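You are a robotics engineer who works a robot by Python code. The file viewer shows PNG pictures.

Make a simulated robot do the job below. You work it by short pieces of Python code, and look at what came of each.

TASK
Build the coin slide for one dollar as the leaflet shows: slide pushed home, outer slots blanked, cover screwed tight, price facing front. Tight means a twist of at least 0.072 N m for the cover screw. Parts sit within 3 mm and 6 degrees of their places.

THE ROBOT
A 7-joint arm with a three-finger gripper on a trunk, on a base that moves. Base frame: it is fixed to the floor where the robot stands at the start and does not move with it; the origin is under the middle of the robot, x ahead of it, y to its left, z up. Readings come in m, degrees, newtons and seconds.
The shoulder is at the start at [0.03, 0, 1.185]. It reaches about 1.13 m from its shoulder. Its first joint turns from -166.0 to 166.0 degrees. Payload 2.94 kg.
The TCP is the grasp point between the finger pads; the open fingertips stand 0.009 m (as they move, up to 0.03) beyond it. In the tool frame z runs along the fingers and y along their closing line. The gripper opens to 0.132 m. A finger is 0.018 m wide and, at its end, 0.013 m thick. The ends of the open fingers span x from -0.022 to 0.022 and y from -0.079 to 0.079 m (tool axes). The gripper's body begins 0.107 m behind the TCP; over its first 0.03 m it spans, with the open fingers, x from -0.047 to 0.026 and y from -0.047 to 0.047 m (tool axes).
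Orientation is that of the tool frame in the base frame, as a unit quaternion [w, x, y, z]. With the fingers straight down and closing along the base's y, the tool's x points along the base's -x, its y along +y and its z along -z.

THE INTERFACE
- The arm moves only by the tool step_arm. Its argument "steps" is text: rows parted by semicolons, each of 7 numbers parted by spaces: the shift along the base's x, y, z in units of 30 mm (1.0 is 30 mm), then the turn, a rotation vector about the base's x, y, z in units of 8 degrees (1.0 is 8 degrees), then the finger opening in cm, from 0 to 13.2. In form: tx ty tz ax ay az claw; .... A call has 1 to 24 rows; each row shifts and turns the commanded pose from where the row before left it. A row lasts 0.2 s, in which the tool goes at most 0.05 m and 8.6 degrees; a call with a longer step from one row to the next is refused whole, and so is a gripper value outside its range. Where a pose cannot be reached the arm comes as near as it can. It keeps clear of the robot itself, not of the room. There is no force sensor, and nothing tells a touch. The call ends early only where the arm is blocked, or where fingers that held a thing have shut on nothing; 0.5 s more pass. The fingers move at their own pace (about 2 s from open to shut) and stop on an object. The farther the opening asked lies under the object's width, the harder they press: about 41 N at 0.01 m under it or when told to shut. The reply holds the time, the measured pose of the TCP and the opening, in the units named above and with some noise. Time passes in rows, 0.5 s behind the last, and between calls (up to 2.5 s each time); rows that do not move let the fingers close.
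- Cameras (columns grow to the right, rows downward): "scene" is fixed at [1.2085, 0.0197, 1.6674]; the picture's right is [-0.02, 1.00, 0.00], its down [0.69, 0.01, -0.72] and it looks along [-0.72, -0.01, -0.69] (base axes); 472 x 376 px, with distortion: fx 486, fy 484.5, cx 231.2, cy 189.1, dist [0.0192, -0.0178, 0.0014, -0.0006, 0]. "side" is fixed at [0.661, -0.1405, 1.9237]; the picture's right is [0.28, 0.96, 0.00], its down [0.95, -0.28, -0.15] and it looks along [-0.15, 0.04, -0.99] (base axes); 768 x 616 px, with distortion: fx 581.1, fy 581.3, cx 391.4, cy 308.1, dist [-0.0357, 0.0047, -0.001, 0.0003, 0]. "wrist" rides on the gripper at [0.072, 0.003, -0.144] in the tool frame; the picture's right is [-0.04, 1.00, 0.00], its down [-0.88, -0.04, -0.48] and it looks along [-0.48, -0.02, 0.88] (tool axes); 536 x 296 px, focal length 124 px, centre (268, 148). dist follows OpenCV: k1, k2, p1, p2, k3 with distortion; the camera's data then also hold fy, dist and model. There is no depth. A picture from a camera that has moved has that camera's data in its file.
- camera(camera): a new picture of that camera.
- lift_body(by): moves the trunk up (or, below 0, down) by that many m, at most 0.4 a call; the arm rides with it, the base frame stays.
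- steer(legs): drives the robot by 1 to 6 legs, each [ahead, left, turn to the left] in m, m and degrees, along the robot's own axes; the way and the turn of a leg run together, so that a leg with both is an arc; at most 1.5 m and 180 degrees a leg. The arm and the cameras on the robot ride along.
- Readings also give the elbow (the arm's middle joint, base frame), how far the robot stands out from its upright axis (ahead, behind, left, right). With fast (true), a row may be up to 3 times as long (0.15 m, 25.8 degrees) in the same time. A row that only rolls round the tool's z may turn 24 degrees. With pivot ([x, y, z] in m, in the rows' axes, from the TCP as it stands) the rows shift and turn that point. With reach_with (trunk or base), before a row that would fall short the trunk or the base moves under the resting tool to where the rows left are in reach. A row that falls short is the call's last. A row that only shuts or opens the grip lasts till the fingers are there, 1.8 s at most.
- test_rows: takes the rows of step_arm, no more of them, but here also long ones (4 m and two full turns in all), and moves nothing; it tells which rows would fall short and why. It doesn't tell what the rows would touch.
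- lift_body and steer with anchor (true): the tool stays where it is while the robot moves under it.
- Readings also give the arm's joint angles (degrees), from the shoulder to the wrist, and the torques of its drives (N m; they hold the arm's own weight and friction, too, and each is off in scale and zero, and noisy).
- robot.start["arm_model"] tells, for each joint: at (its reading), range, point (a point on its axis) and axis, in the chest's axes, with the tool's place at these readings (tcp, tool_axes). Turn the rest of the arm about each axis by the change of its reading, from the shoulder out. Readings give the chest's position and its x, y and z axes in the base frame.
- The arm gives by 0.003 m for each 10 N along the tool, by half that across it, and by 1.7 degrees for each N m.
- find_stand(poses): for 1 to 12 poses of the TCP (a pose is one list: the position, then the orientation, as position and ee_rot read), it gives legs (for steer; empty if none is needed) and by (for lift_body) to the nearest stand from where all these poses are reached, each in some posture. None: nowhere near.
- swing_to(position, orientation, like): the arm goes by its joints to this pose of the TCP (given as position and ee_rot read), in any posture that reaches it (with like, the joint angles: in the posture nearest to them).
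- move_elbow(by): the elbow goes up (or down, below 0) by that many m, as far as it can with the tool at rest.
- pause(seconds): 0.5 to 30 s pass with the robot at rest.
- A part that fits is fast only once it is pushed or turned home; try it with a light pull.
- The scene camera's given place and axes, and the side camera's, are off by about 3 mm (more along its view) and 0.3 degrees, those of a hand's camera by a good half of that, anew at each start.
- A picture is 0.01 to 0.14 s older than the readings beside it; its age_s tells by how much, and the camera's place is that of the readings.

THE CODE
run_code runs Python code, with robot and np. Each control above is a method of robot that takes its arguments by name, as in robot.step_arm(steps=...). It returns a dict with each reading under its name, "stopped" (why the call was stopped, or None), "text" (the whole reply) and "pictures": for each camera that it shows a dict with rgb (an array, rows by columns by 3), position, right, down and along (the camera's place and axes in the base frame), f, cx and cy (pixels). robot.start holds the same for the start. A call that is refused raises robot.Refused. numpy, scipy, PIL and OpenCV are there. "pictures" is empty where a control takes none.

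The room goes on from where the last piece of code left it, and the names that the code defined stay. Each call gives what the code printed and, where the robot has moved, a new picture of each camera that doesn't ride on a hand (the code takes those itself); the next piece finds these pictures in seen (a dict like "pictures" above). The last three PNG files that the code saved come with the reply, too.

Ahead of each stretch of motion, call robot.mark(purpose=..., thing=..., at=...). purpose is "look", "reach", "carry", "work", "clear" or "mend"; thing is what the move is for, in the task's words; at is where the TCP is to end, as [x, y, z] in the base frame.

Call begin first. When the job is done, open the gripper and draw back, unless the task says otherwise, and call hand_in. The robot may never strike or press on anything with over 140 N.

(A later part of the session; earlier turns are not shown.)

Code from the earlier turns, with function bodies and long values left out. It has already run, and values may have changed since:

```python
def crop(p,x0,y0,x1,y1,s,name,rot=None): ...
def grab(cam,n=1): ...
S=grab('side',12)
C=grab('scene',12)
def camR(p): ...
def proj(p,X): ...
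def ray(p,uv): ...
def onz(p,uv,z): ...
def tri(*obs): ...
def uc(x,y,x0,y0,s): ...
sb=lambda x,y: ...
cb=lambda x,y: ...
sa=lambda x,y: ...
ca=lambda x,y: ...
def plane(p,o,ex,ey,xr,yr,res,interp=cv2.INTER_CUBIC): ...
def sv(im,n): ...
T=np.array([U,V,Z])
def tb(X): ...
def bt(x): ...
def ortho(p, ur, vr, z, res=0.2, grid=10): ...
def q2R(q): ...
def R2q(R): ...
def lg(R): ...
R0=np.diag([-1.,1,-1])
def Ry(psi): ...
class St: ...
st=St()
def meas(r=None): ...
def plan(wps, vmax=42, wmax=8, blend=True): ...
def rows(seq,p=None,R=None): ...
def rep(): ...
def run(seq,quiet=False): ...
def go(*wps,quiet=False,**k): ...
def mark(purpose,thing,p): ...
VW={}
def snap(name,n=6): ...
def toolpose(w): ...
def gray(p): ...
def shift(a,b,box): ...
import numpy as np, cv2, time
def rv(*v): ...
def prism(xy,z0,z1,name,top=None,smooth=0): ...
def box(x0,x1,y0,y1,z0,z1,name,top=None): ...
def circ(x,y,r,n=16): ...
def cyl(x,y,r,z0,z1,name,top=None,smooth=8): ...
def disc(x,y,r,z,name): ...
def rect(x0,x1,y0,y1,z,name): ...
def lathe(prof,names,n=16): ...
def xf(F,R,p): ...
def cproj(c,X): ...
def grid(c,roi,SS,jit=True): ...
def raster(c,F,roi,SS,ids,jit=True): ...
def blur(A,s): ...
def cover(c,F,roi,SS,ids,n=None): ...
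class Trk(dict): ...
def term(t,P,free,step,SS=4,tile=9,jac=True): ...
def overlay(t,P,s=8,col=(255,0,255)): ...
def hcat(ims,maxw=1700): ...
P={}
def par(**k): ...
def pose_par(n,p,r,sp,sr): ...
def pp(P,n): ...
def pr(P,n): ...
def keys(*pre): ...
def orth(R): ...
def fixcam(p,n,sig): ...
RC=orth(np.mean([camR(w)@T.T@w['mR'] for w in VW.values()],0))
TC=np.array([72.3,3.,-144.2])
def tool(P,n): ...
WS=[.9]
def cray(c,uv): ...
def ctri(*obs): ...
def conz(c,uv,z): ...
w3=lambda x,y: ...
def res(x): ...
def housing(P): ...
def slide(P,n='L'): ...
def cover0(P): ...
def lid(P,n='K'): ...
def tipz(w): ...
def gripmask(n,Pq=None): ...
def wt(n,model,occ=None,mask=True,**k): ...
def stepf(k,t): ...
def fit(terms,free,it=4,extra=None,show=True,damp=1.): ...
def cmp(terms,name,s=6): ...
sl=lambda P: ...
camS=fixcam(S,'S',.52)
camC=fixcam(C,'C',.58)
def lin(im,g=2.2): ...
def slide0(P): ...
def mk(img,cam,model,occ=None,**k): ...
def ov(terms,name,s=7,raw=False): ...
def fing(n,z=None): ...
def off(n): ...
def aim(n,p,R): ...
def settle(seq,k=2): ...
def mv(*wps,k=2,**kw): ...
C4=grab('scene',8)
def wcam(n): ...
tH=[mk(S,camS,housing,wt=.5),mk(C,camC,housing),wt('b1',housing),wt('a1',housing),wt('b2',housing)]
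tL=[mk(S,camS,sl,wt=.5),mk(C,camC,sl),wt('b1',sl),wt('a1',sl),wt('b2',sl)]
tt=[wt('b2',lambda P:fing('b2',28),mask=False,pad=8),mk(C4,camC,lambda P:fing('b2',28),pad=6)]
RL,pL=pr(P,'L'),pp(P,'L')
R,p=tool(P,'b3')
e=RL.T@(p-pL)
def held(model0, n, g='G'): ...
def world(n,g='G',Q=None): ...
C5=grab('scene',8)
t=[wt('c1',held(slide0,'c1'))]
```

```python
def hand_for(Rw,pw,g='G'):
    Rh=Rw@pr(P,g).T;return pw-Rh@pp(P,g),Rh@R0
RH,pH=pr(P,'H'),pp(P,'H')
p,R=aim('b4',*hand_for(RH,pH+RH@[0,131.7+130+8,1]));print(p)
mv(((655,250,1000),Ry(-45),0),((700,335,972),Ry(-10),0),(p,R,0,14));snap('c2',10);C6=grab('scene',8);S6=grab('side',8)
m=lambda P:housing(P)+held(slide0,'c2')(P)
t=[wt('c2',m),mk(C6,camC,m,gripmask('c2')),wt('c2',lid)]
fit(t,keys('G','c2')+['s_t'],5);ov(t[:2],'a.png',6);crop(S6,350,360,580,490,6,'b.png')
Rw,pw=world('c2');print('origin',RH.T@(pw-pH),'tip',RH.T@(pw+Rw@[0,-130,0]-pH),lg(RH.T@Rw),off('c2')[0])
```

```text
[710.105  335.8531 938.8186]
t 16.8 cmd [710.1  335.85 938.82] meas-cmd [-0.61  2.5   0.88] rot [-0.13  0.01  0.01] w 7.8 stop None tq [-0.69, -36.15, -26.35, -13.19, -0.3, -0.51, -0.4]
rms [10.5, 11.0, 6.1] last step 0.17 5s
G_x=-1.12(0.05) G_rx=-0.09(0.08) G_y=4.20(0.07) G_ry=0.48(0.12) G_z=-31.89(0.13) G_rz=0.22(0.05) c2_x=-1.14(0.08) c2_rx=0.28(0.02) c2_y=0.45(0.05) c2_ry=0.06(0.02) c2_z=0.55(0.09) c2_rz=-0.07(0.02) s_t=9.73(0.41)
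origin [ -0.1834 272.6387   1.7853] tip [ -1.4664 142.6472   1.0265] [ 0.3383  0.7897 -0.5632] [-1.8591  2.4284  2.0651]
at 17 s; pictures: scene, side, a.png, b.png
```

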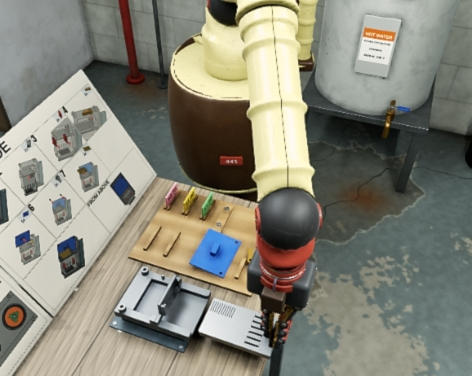

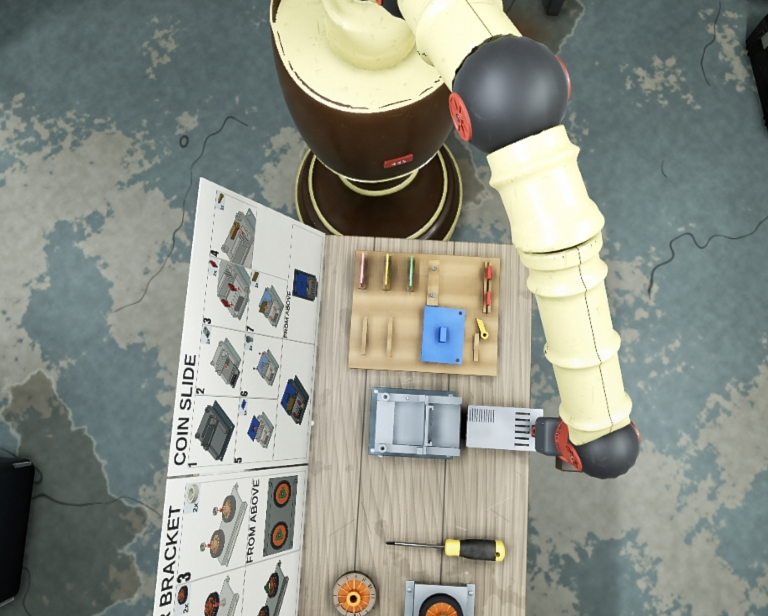

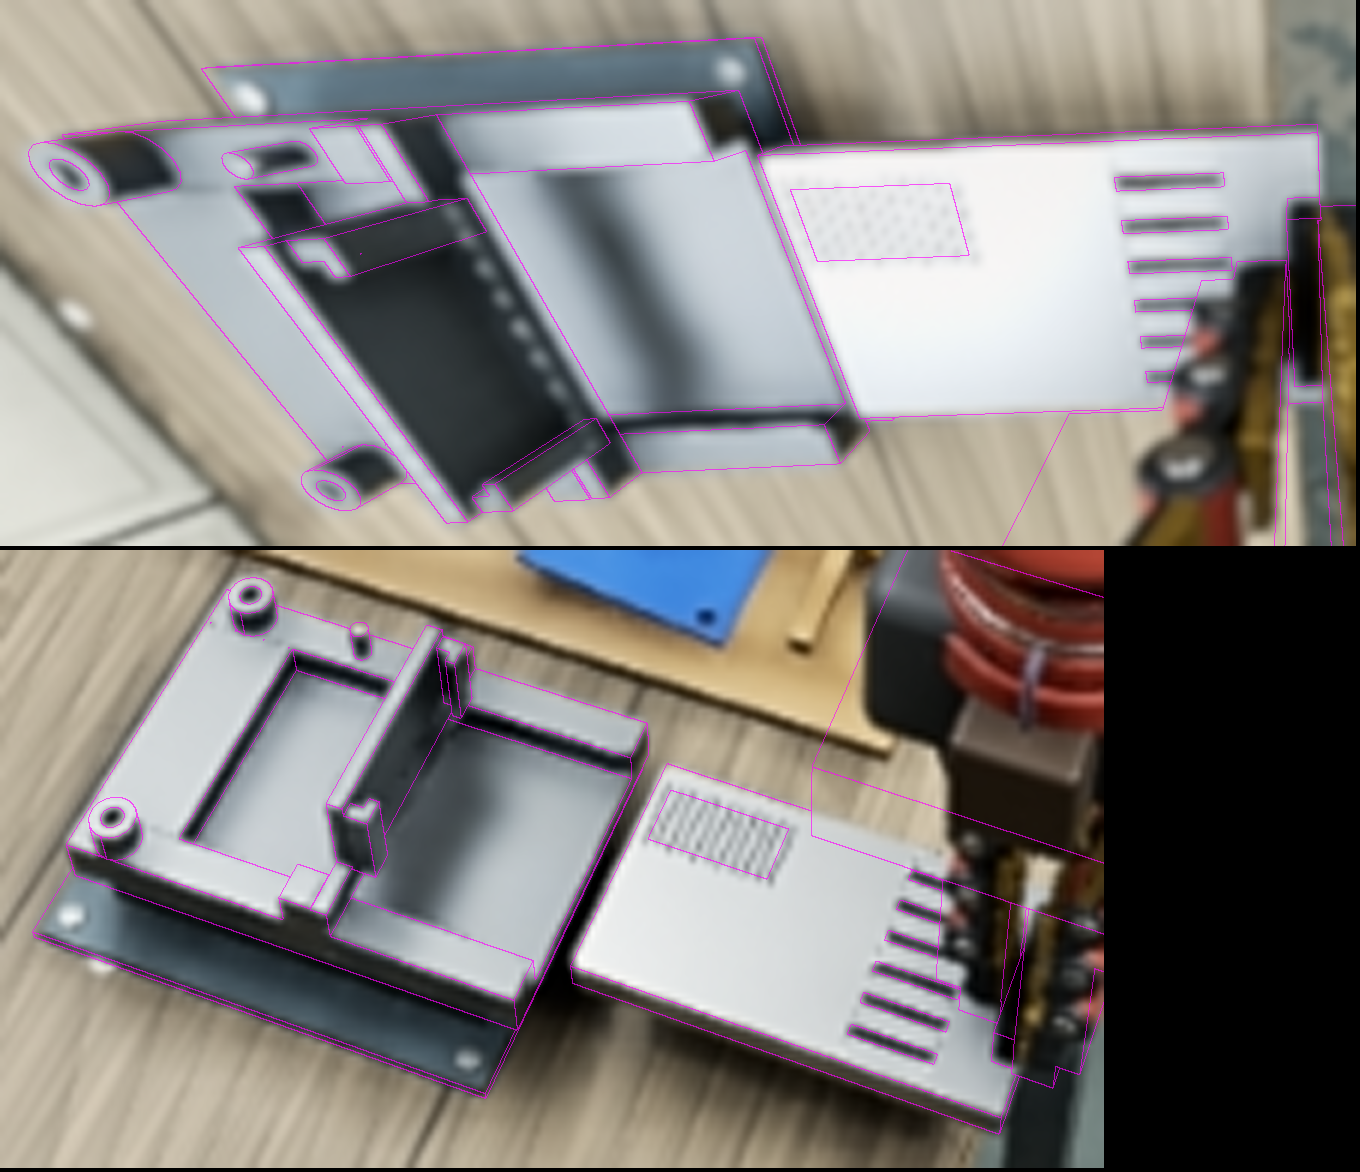

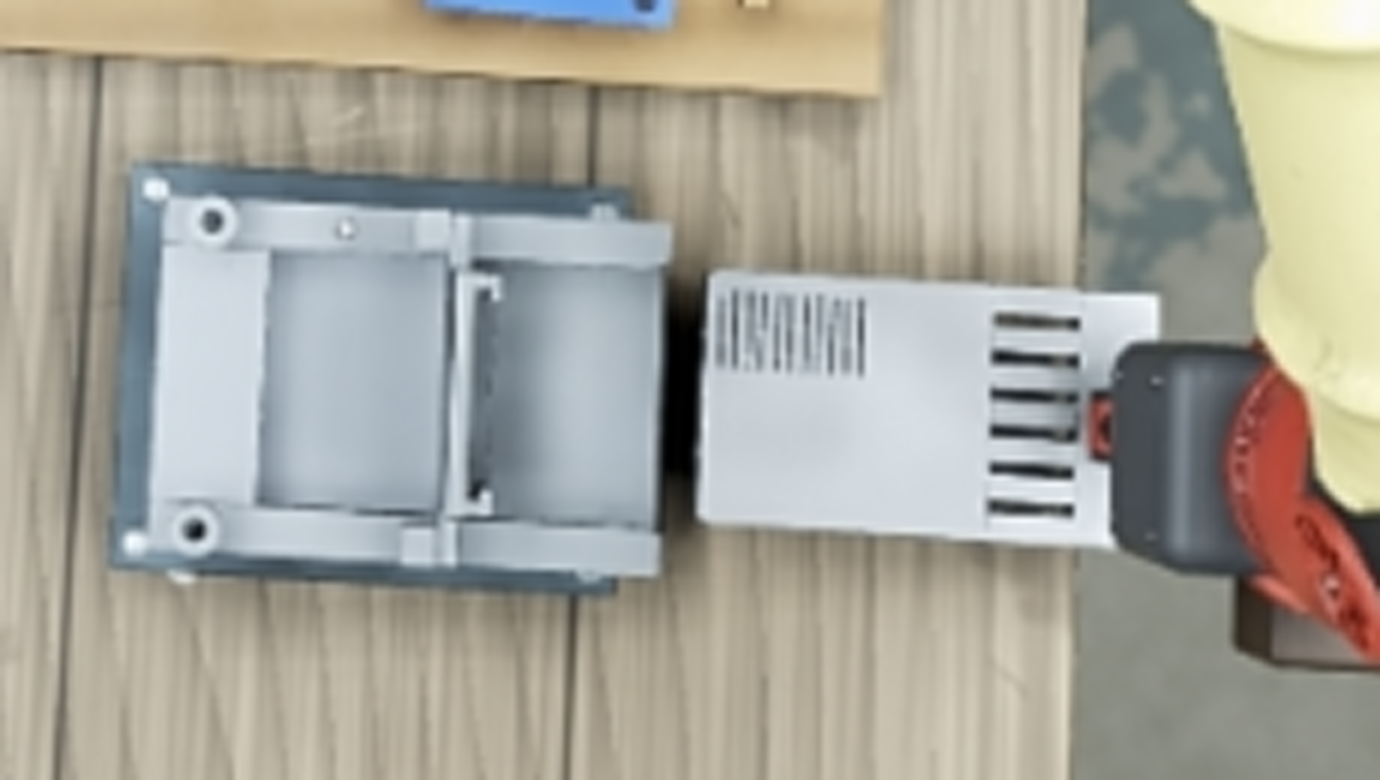

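```python
par(I_f=(0,.3),I_cx=(0,.4),I_cy=(0,.4))
def wcam(n):
    if n+'_x' not in P: pose_par(n,(0,0,0),(0,0,0),.6,.08)
    def f(P):
        R,p=tool(P,n);F=124.4+P['I_f'];return dict(R=RC@pr(P,'M').T@R.T,p=p+R@(TC+pp(P,'M')),f=F,fy=F,cx=267.5+P['I_cx'],cy=147.5+P['I_cy'],dist=None,sig=WS[0])
    return f
tH=[mk(S,camS,housing,wt=.5),mk(C,camC,housing),wt('b1',housing),wt('b4',housing),wt('b1',lid),wt('b4',lid),mk(S,camS,lid,wt=.5),mk(C,camC,lid),wt('c2',lid)]
t=[wt('c2',m),mk(C6,camC,held(slide0,'c2'),gripmask('c2')),mk(S6,camS,held(slide0,'c2'),gripmask('c2'),dil=11)]
fit(tH+t,[k for k in keys('H','h','K','S','C','M','I','b1','b4','c2','G') if k not in('k_t','h_pw','h_pb','h_pf')]+['s_t','s_w','s_l','s_sw'],4)
Rw,pw=world('c2');RH,pH=pr(P,'H'),pp(P,'H');print('origin',RH.T@(pw-pH),'tip',RH.T@(pw+Rw@[0,-130,0]-pH),lg(RH.T@Rw),off('c2')[0])
```

```text
rms [14.9, 11.4, 6.5, 5.9, 6.0, 5.4, 12.5, 11.1, 6.1, 10.2, 10.8, 12.5] last step 0.29 31s
S_x=0.10(0.37) S_rx=-0.07(0.08) S_y=-3.78(0.36) S_ry=0.10(0.07) S_z=-1.00(0.44) S_rz=0.39(0.02) C_x=-2.11(0.38) C_rx=-0.01(0.04) C_y=1.60(0.36) C_ry=-0.04(0.04) C_z=-1.55(0.39) C_rz=0.58(0.02) M_x=-1.33(0.12) M_rx=-0.08(0.02) M_y=-0.63(0.18) M_ry=-0.14(0.02) M_z=0.63(0.14) M_rz=-0.51(0.02) H_x=710.01(0.37) H_rx=-0.06(0.02) H_y=70.06(0.36) H_ry=0.00(0.02) H_z=907.17(0.37) H_rz=0.33(0.02) h_w=49.90(0.03) h_in=36.53(0.03) h_back=-13.85(0.09) h_front=131.83(0.07) h_rear=16.57(0.07) h_fl=-11.46(0.05) h_bot=-16.50(0.29) h_bs=43.04(0.04) h_br=6.82(0.04) h_hr=3.32(0.08) h_bh=11.94(0.06) h_pv=37.95(0.11) h_pr=2.77(0.07) h_ph=11.57(0.17) h_p0=58.51(0.11) h_p1=68.31(0.07) h_b1=73.48(0.06) h_pi=38.08(0.13) h_brh=11.31(0.06) h_ww=32.98(0.04) h_wh=41.36(0.06) h_gi=28.31(0.08) h_g1=77.67(0.11) h_g2=80.86(0.07) h_li=25.30(0.07) h_gh=38.05(0.06)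 h_g0=9.65(0.30) h_rh=-0.27(0.09) h_basez=-41.03(0.17) h_bw=60.08(0.07) h_bb=-27.18(0.29) h_bf=124.40(0.12) K_x=550.62(0.37) K_rx=-7.59(0.08) K_y=195.70(0.36) K_ry=0.39(0.07) K_z=874.42(0.37) K_rz=178.93(0.03) b1_x=0.58(0.35) b1_rx=0.00(0.03) b1_y=0.17(0.35) b1_ry=0.09(0.03) b1_z=0.32(0.35) b1_rz=0.04(0.02) b4_x=-0.05(0.35) b4_rx=0.02(0.03) b4_y=0.49(0.35) b4_ry=-0.05(0.02) b4_z=-0.11(0.35) b4_rz=0.02(0.02) G_x=-0.64(0.14) G_rx=0.46(0.09) G_y=5.67(0.20) G_ry=0.63(0.12) G_z=-31.14(0.19) G_rz=0.38(0.05) c2_x=-0.60(0.37) c2_rx=0.17(0.03) c2_y=-0.57(0.38) c2_ry=0.11(0.02) c2_z=-0.01(0.35) c2_rz=-0.05(0.02) I_f=-0.02(0.05) I_cx=-0.25(0.06) I_cy=0.09(0.04) s_t=9.69(0.43) s_w=35.88(0.03) s_l=130.25(0.09) s_sw=1.73(0.04)
origin [ -0.4428 273.0294   2.3161] tip [ -1.5991 143.0475   0.4813] [ 0.8131  0.9851 -0.5027] [-1.3221  1.4041  1.5058]
at 17 s; pictures: none, as the robot has not moved
```

```python
def slide_to(n,ytip,ztip,pitch,x=0):
    Rw=RH@rv(pitch,0,0);pw=pH+RH@[x,ytip,ztip]-Rw@[0,-130,0];return aim(n,*hand_for(Rw,pw))
def slide_meas(n,free=('G',)):
    snap(n,8);Cx=grab('scene',6);Sx=grab('side',6)
    m=lambda P:housing(P)+held(slide0,n)(P)
    t=[wt(n,m),mk(Cx,camC,m,gripmask(n)),wt(n,lid)]
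    fit(t,keys(n,*free),4);ov(t[:2],'a.png',6)
    Rw,pw=world(n);print('origin',RH.T@(pw-pH),'tip',RH.T@(pw+Rw@[0,-130,0]-pH),lg(RH.T@Rw),off(n)[0])
mark('work','slide',(711,213,937))
p,R=slide_to('c2',135,.6,.6);p2,_=slide_to('c2',124,.4,.6)
mv((p,R,0,4),(p2,R,0,6),k=1);slide_meas('c3')
```

```text
t 18.1 cmd [710.17 316.94 938.31] meas-cmd [-1.39  8.56  3.59] rot [ 0.89 -0.38 -0.12] w 7.8 stop None tq [10.58, -31.51, -21.82, -9.59, -4.21, 1.28, -0.5]
rms [10.2, 10.9, 5.6] last step 0.09 4s
G_x=-0.59(0.05) G_rx=1.17(0.08) G_y=5.69(0.06) G_ry=0.41(0.13) G_z=-30.87(0.12) G_rz=0.28(0.04) c3_x=0.20(0.07) c3_rx=0.05(0.02) c3_y=-0.04(0.05) c3_ry=0.16(0.02) c3_z=-0.62(0.08) c3_rz=-0.11(0.02)
origin [  0.1063 261.7909   3.9228] tip [ -0.2536 131.9006  -1.4061] [ 2.3484 -0.6523 -0.172 ] [-1.538   8.6236  3.2764]
at 18 s; pictures: scene, side, a.png
```

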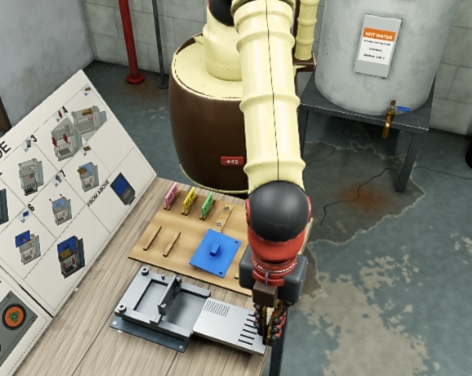

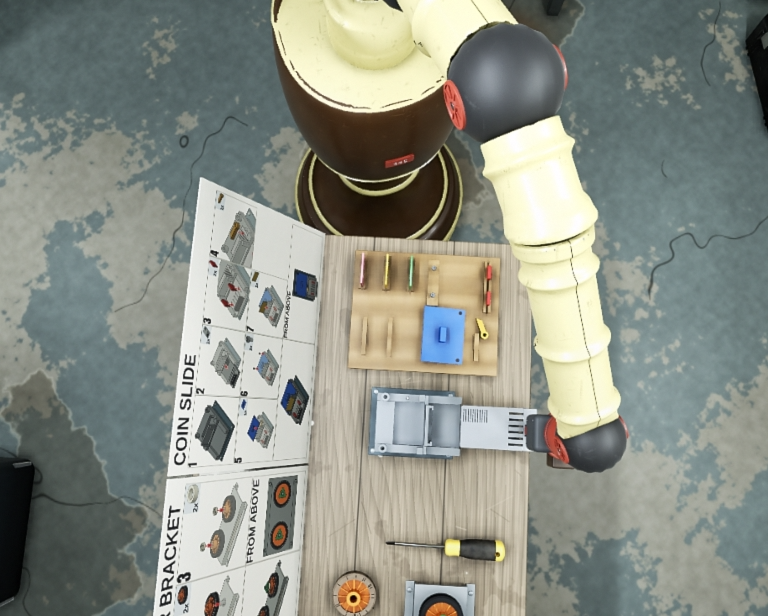

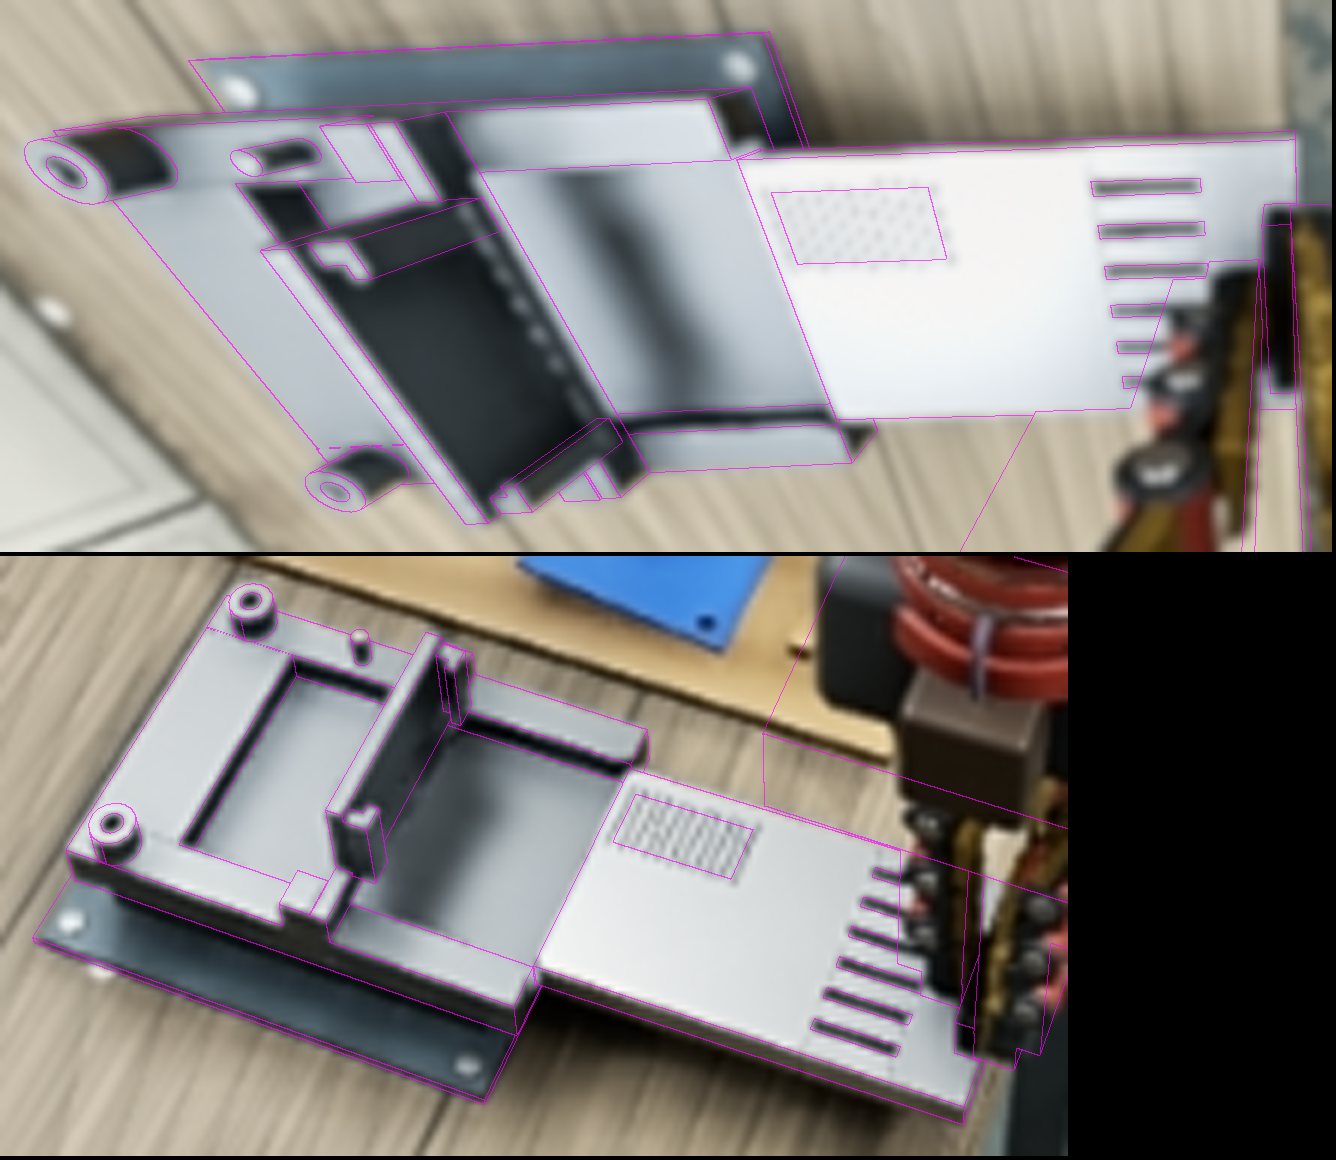

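```python
mark('mend','slide',st.p+[0,0,4])
p0=st.p.copy()
mv((p0+[0,9,1],None,0,5),(p0+[0,9,4],None,0,3),(p0+[0,-1,4],None,0,5),k=1,blend=False);slide_meas('c4')
```

```text
t 19.4 cmd [710.17 315.94 942.31] meas-cmd [-0.66  8.97  4.79] rot [ 1.22 -0.32 -0.12] w 7.8 stop None tq [10.84, -31.86, -21.49, -8.3, -4.34, 1.35, -0.5]
rms [9.6, 10.9, 6.0] last step 0.12 4s
G_x=-0.72(0.05) G_rx=2.59(0.07) G_y=6.08(0.06) G_ry=0.58(0.12) G_z=-31.04(0.12) G_rz=0.32(0.04) c4_x=-0.87(0.07) c4_rx=0.08(0.02) c4_y=-0.68(0.05) c4_ry=0.13(0.02) c4_z=-1.17(0.09) c4_rz=-0.08(0.02)
origin [  0.0918 261.3154   8.1159] tip [ -0.1574 131.6335  -0.9696] [ 4.0071 -0.4971 -0.1273] [-1.4321  8.6275  3.6058]
at 19 s; pictures: scene, side, a.png
```

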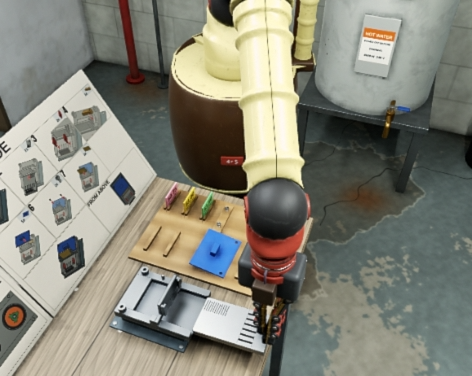

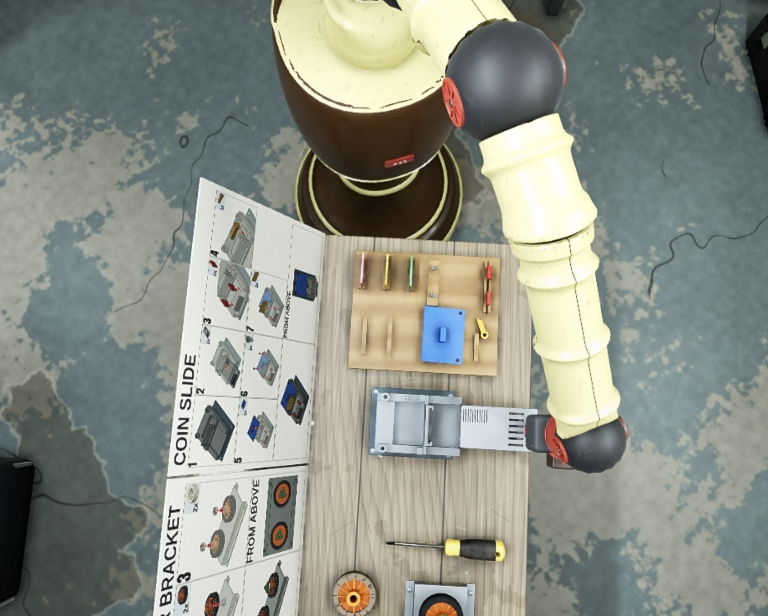

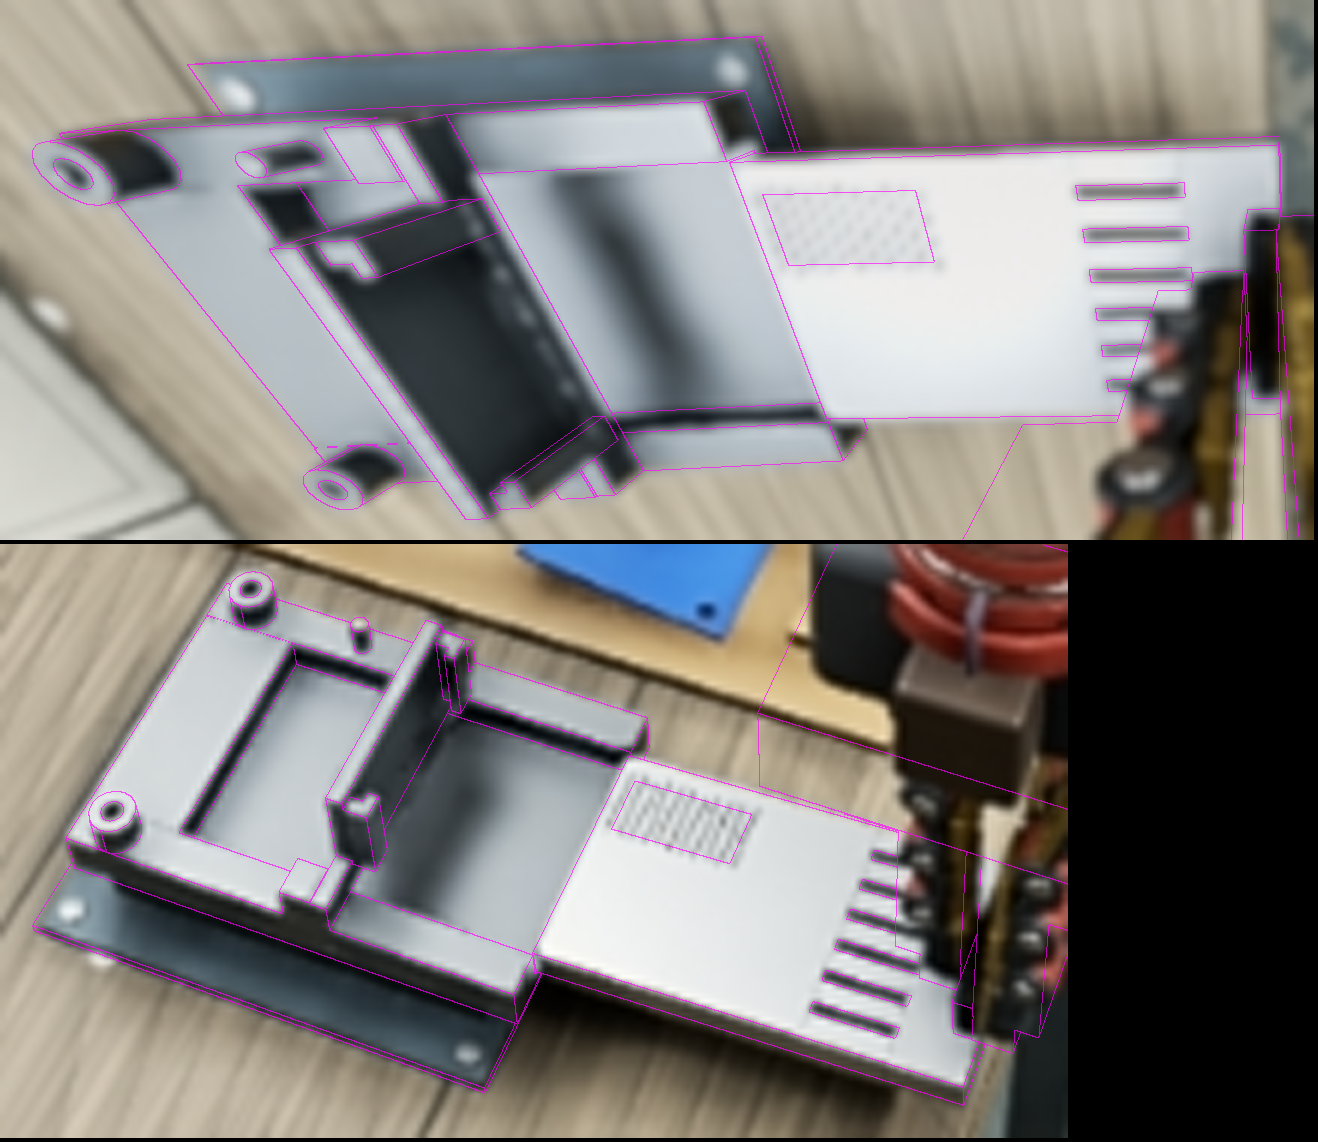

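```python
mark('mend','slide',st.p+[0,13,1])
mv((st.p+[0,13,1],None,0,7),k=2);slide_meas('c5')
```

```text
t 20.5 cmd [710.17 328.94 943.31] meas-cmd [-1.52  1.18  0.89] rot [-0.28 -0.34 -0.02] w 7.8 stop None tq [-0.34, -36.02, -26.64, -12.37, -0.23, -0.59, -0.45]
rms [10.7, 11.0, 6.1] last step 0.05 4s
G_x=-0.74(0.05) G_rx=2.64(0.08) G_y=6.18(0.06) G_ry=0.80(0.12) G_z=-31.27(0.12) G_rz=0.37(0.04) c5_x=-0.38(0.07) c5_rx=0.21(0.03) c5_y=-0.60(0.05) c5_ry=0.08(0.02) c5_z=0.21(0.09) c5_rz=-0.02(0.02)
origin [  0.0722 265.4557   6.6935] tip [  0.1132 135.6159   0.2417] [ 2.8448 -0.2479  0.0119] [-1.4297  0.3257  1.5514]
at 20 s; pictures: scene, side, a.png
```

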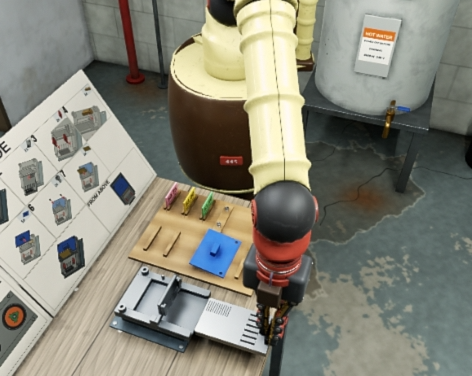

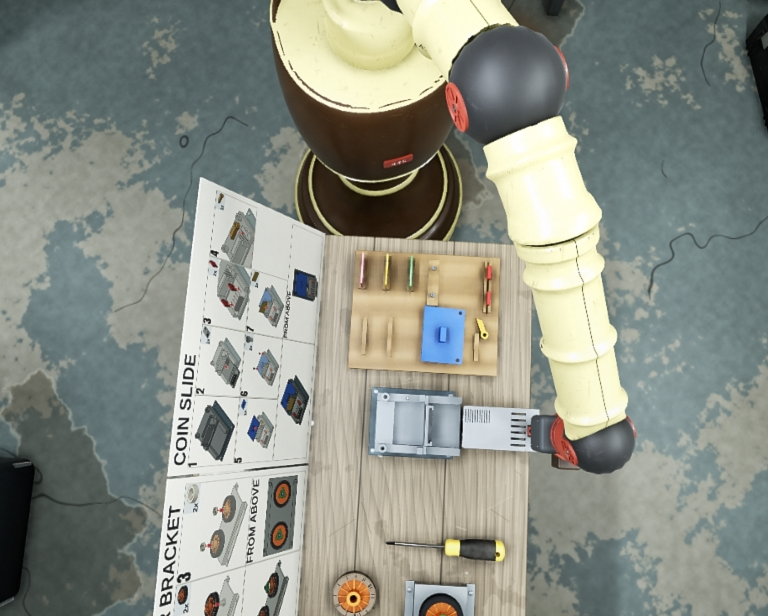

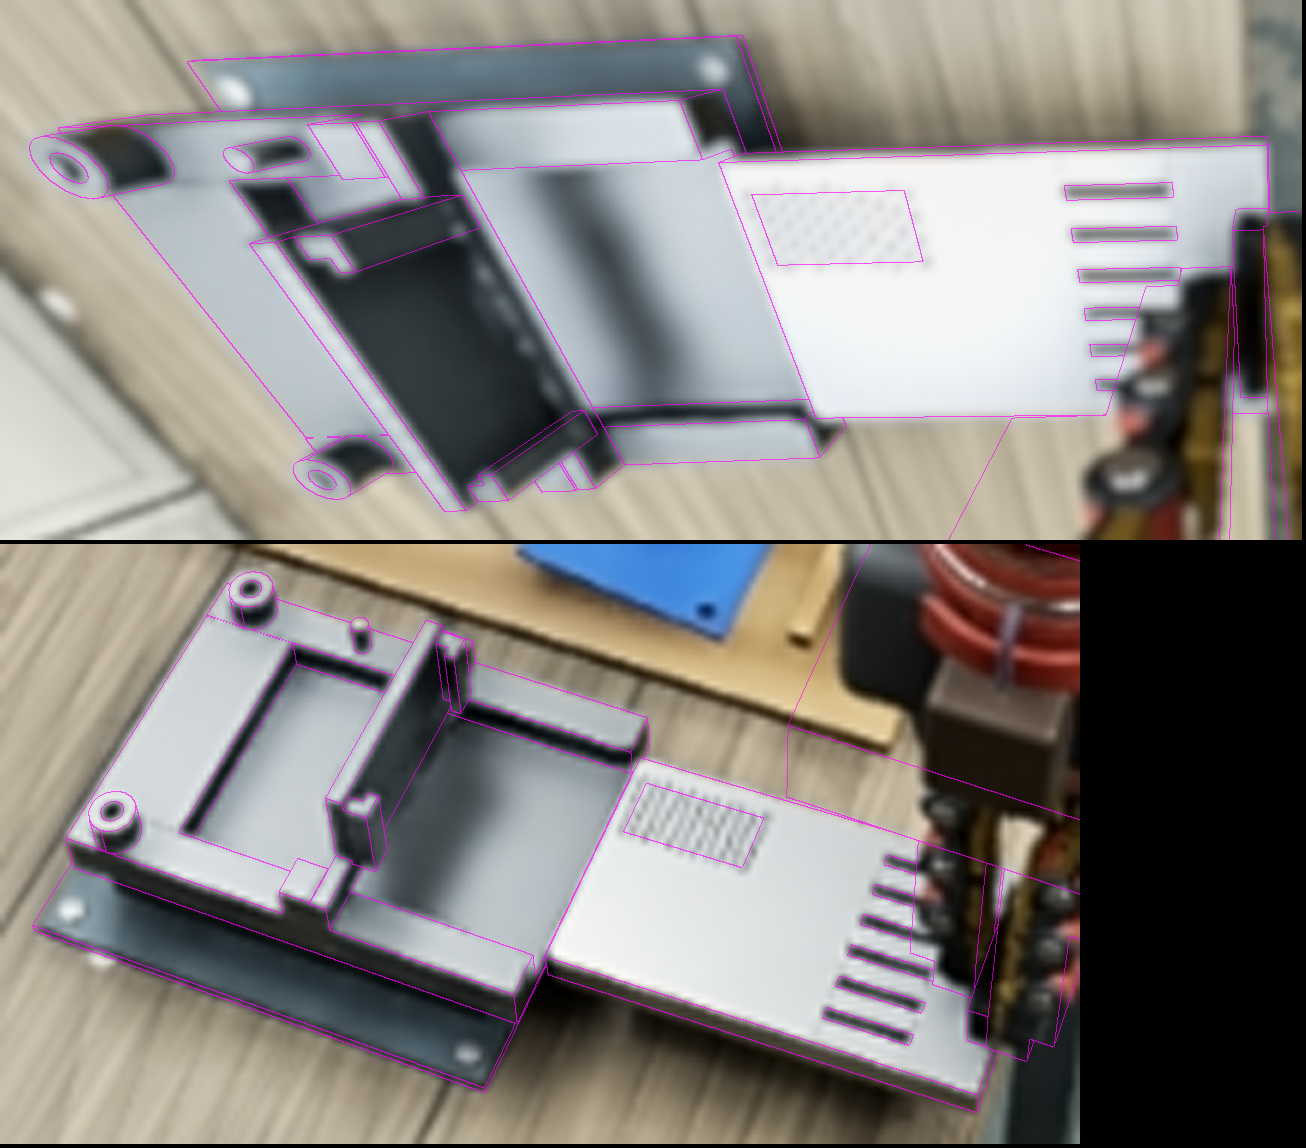

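```python
mark('work','slide',(711,213,937))
p,R=slide_to('c5',136,4.3,.8);p2,_=slide_to('c5',125,4.0,.8)
s=settle(plan([(p,R,0,4)]),1);s+=[(p+(p2-p)*a,R,0) for a in(.33,.67,1,1)]
run(s);slide_meas('c6')
```

```text
t 21.8 cmd [710.29 319.59 942.65] meas-cmd [-2.08  1.48 -0.55] rot [-0.01 -0.41 -0.02] w 7.8 stop None tq [-0.97, -34.74, -26.14, -13.21, -0.58, -0.4, -0.35]
rms [9.9, 10.8, 6.8] last step 0.07 3s
G_x=-0.80(0.05) G_rx=2.60(0.08) G_y=6.03(0.06) G_ry=0.73(0.11) G_z=-31.19(0.12) G_rz=0.47(0.04) c6_x=-0.12(0.06) c6_rx=0.10(0.03) c6_y=-0.43(0.05) c6_ry=0.13(0.02) c6_z=0.69(0.09) c6_rz=-0.02(0.02)
origin [ -0.5725 255.8531   5.0104] tip [ -0.2442 125.8681   3.0643] [0.8577 0.0393 0.145 ] [-1.8907  1.2806  0.6463]
at 22 s; pictures: scene, side, a.png
```

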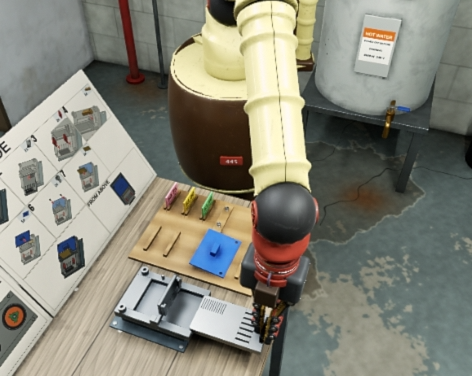

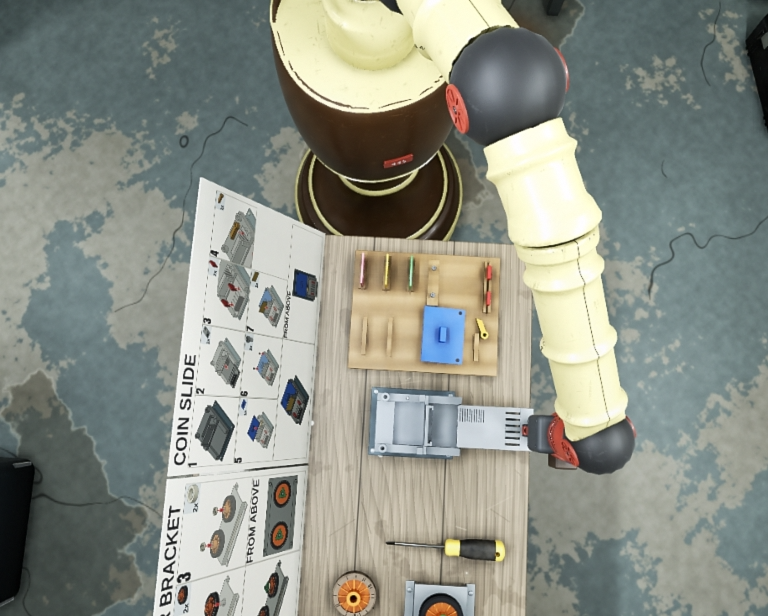

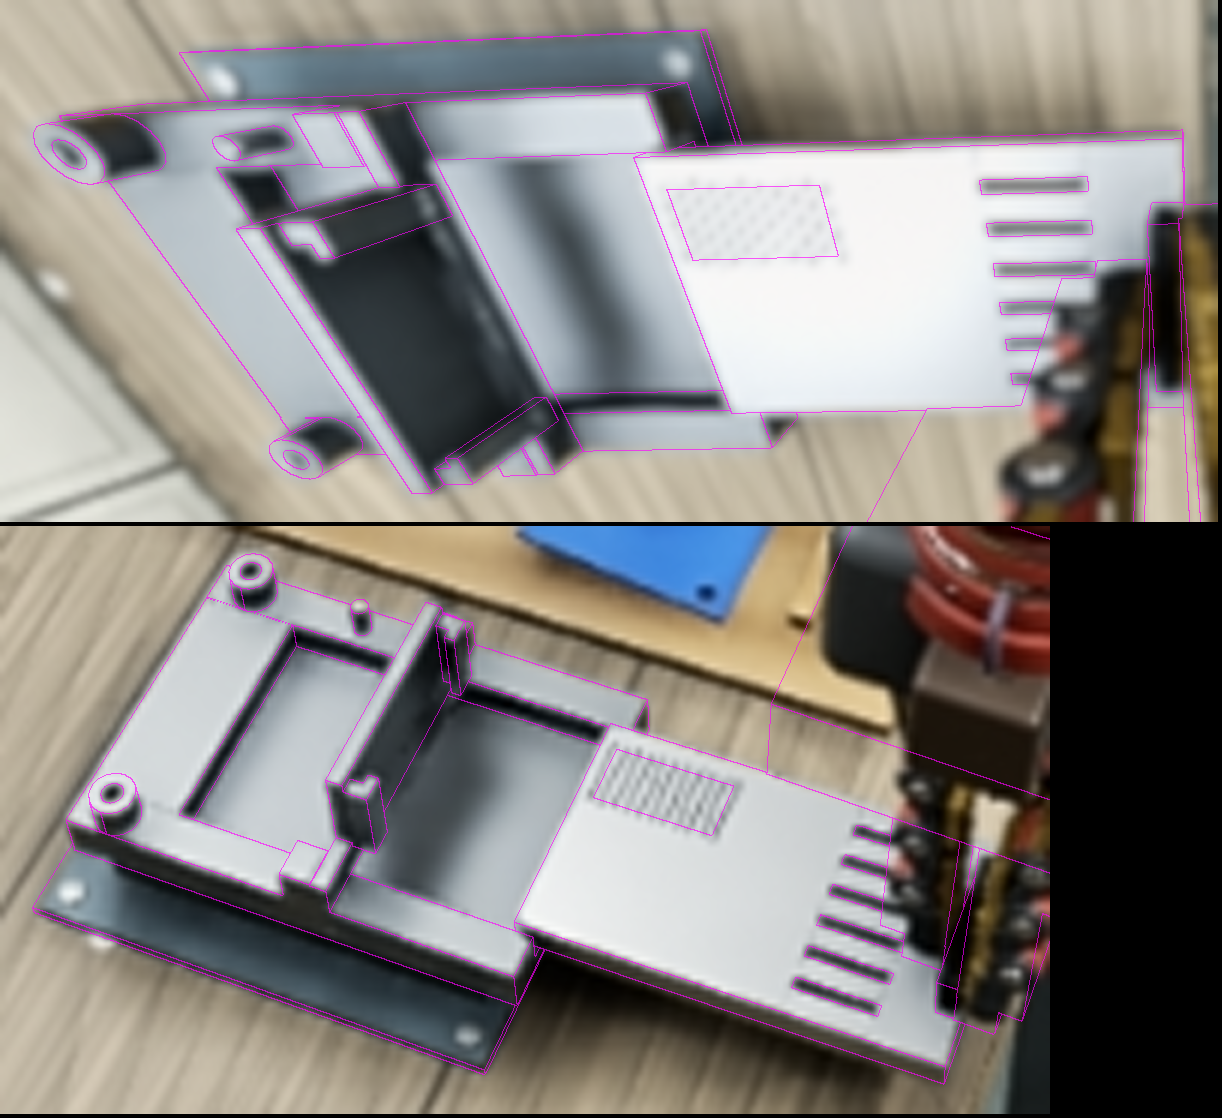

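```python
AM=robot.start['arm_model']
def fk(r):
    q=np.array(r['joint angles'])-AM['at'];Rc=np.array(r['chest axes']).T;pc=np.array(r['chest position'])
    R=np.eye(3);t=np.zeros(3);pts=[];ax=[];Rs=[]
    for i in range(7):
        a=R@AM['axis'][i];o=R@AM['point'][i]+t;pts.append(o);ax.append(a)
        D=rv(a/np.linalg.norm(a)*q[i]);R=D@R;t=D@(t-o)+o;Rs.append(T@Rc@R)
    f=lambda x:T@(Rc@x+pc)
    return np.array([f(o) for o in pts]),np.array([T@Rc@a for a in ax]),f(R@AM['tcp']+t),Rs
def force(r0,r=None,ext=28):
    # force on the tool (table axes, N) from the change of the drive torques against a free reading r0
    r=r or st.r;pts,ax,tcp,_=fk(r);x=tcp+meas(r)[1][:,2]*ext/1e3
    J=np.cross(ax,x-pts);d=np.array(r['joint torques'])-r0['joint torques'];s=np.array([.7,1,.8,.7,.12,.1,.1])
    return -np.linalg.lstsq(J/s[:,None],d/s,rcond=None)[0].round(1)
print(force(VW['c5']['r'],VW['c4']['r']))
p,R=slide_to('c6',100,0,.8);p2,_=slide_to('c6',86,-1.2,.8)
mv((p,R,0,7),(p2,R,0,7),k=1);slide_meas('c7');print(force(VW['c6']['r']))
```

```text
[-0.8 18.   3.2]
t 23.3 cmd [711.05 279.75 938.3 ] meas-cmd [-1.8   0.59  1.4 ] rot [-0.1  -0.17 -0.13] w 7.8 stop None tq [-0.41, -34.89, -26.66, -13.64, -0.88, -0.88, -0.46]
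rms [9.4, 11.2, 5.7] last step 0.21 3s
G_x=-0.64(0.05) G_rx=2.78(0.09) G_y=6.09(0.06) G_ry=0.30(0.12) G_z=-30.86(0.12) G_rz=0.24(0.05) c7_x=0.91(0.05) c7_rx=0.15(0.02) c7_y=1.02(0.05) c7_ry=0.17(0.02) c7_z=-0.21(0.08) c7_rz=-0.07(0.02)
origin [  1.0844 216.8783   1.507 ] tip [ 0.2154 86.897  -0.5161] [ 0.891  -0.2095 -0.3847] [-0.8569  2.1535  1.2219]
[-2.   0.4  0.5]
at 23 s; pictures: scene, side, a.png
```

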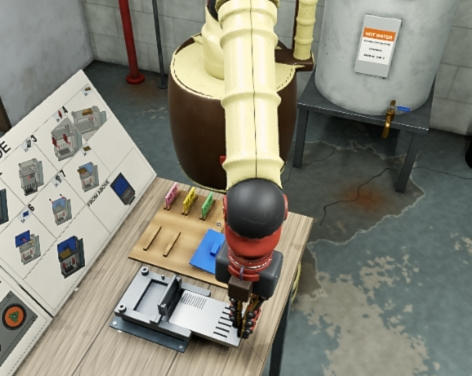

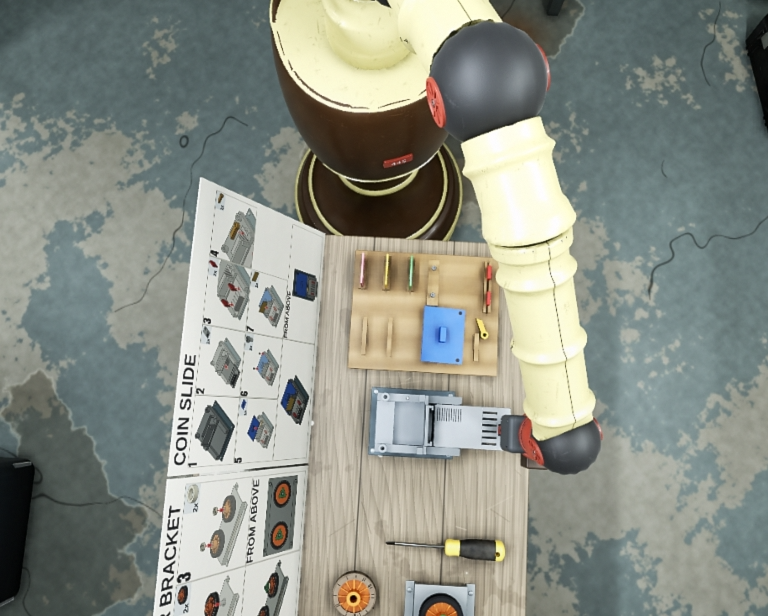

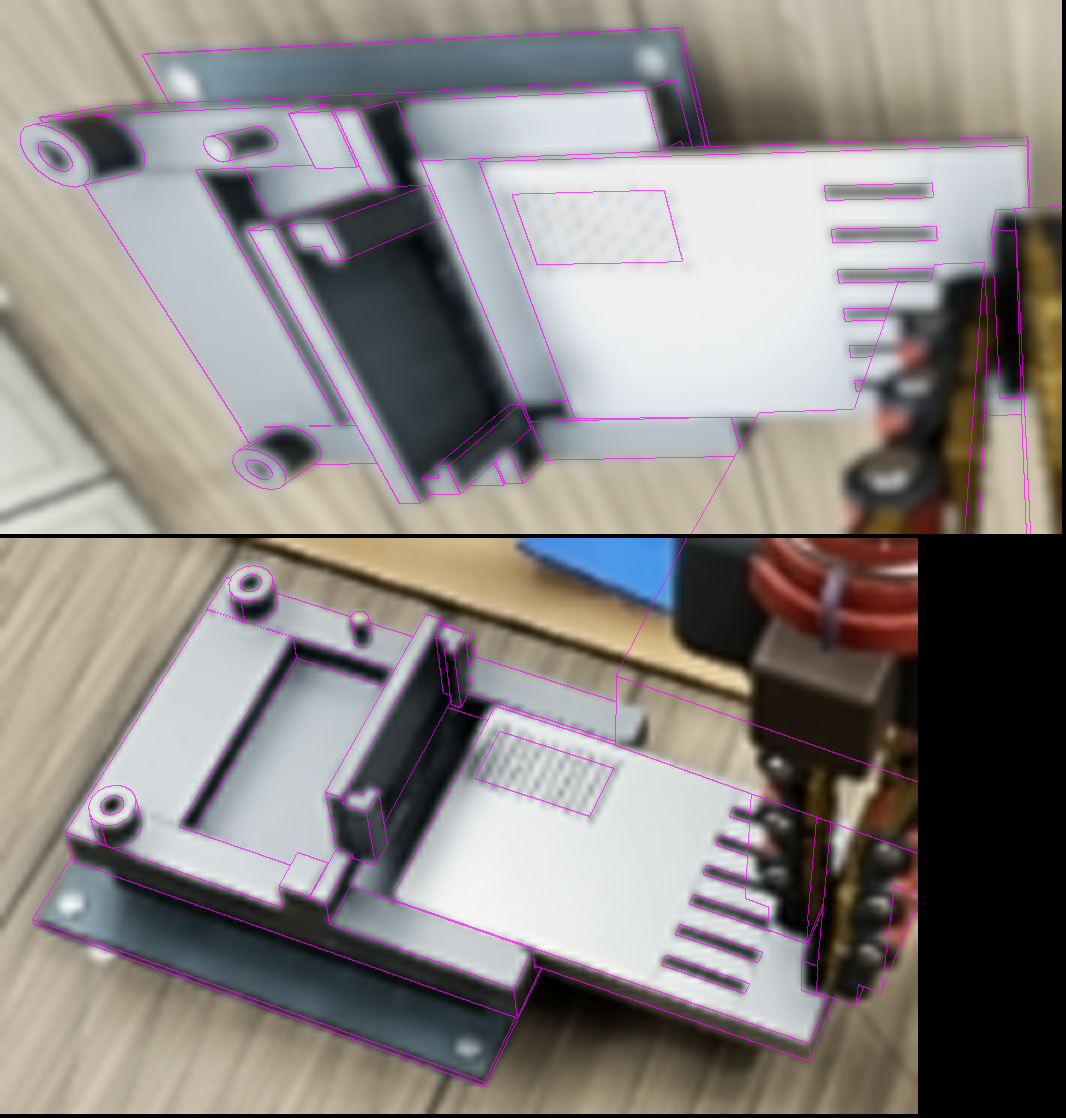

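```python
p,R=slide_to('c7',66,-1.3,.6)
mv((p,R,0,7),k=0);F=force(VW['c6']['r']);print(F)
if F[1]<6:
    p,R=slide_to('c7',45,-1.0,.3)
    mv((p,R,0,8),k=0);F=force(VW['c6']['r']);print(F)
if F[1]<8:
    p,R=slide_to('c7',18,-1.0,.2)
    mv((p,R,0,8),k=1);F=force(VW['c6']['r']);print(F)
slide_meas('c8')
```

```text
t 24.6 cmd [710.23 259.02 936.9 ] meas-cmd [-2.71  1.66  1.8 ] rot [-0.17 -0.31  0.07] w 7.8 stop None tq [-0.5, -31.48, -24.39, -12.05, -0.58, -0.41, -0.23]
[-0.2  0.2  3.8]
t 25.6 cmd [710.35 238.19 936.56] meas-cmd [-0.68  1.11  1.94] rot [ 0.02 -0.33 -0.15] w 7.8 stop None tq [-0.33, -32.13, -24.25, -12.26, -1.06, -0.47, -0.4]
[-0.9  1.7  3.5]
t 26.7 cmd [710.51 211.24 936.37] meas-cmd [-1.64  1.2   2.23] rot [ 0.1  -0.22 -0.16] w 7.8 stop None tq [1.82, -30.74, -23.54, -10.44, -1.26, -0.21, -0.51]
[-0.5  3.4  5.3]
rms [9.4, 14.1, 5.4] last step 0.14 3s
G_x=-0.48(0.05) G_rx=2.09(0.05) G_y=5.81(0.06) G_ry=1.09(0.13) G_z=-31.38(0.09) G_rz=0.09(0.05) c8_x=1.18(0.04) c8_rx=0.11(0.02) c8_y=-0.49(0.04) c8_ry=0.12(0.02) c8_z=-0.37(0.06) c8_rz=0.04(0.02)
origin [  0.2112 147.1531   0.1554] tip [ 0.0517 17.155   0.8425] [-0.3024  0.6365 -0.072 ] [-0.8906  1.5115  2.4112]
at 27 s; pictures: scene, side, a.png
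```

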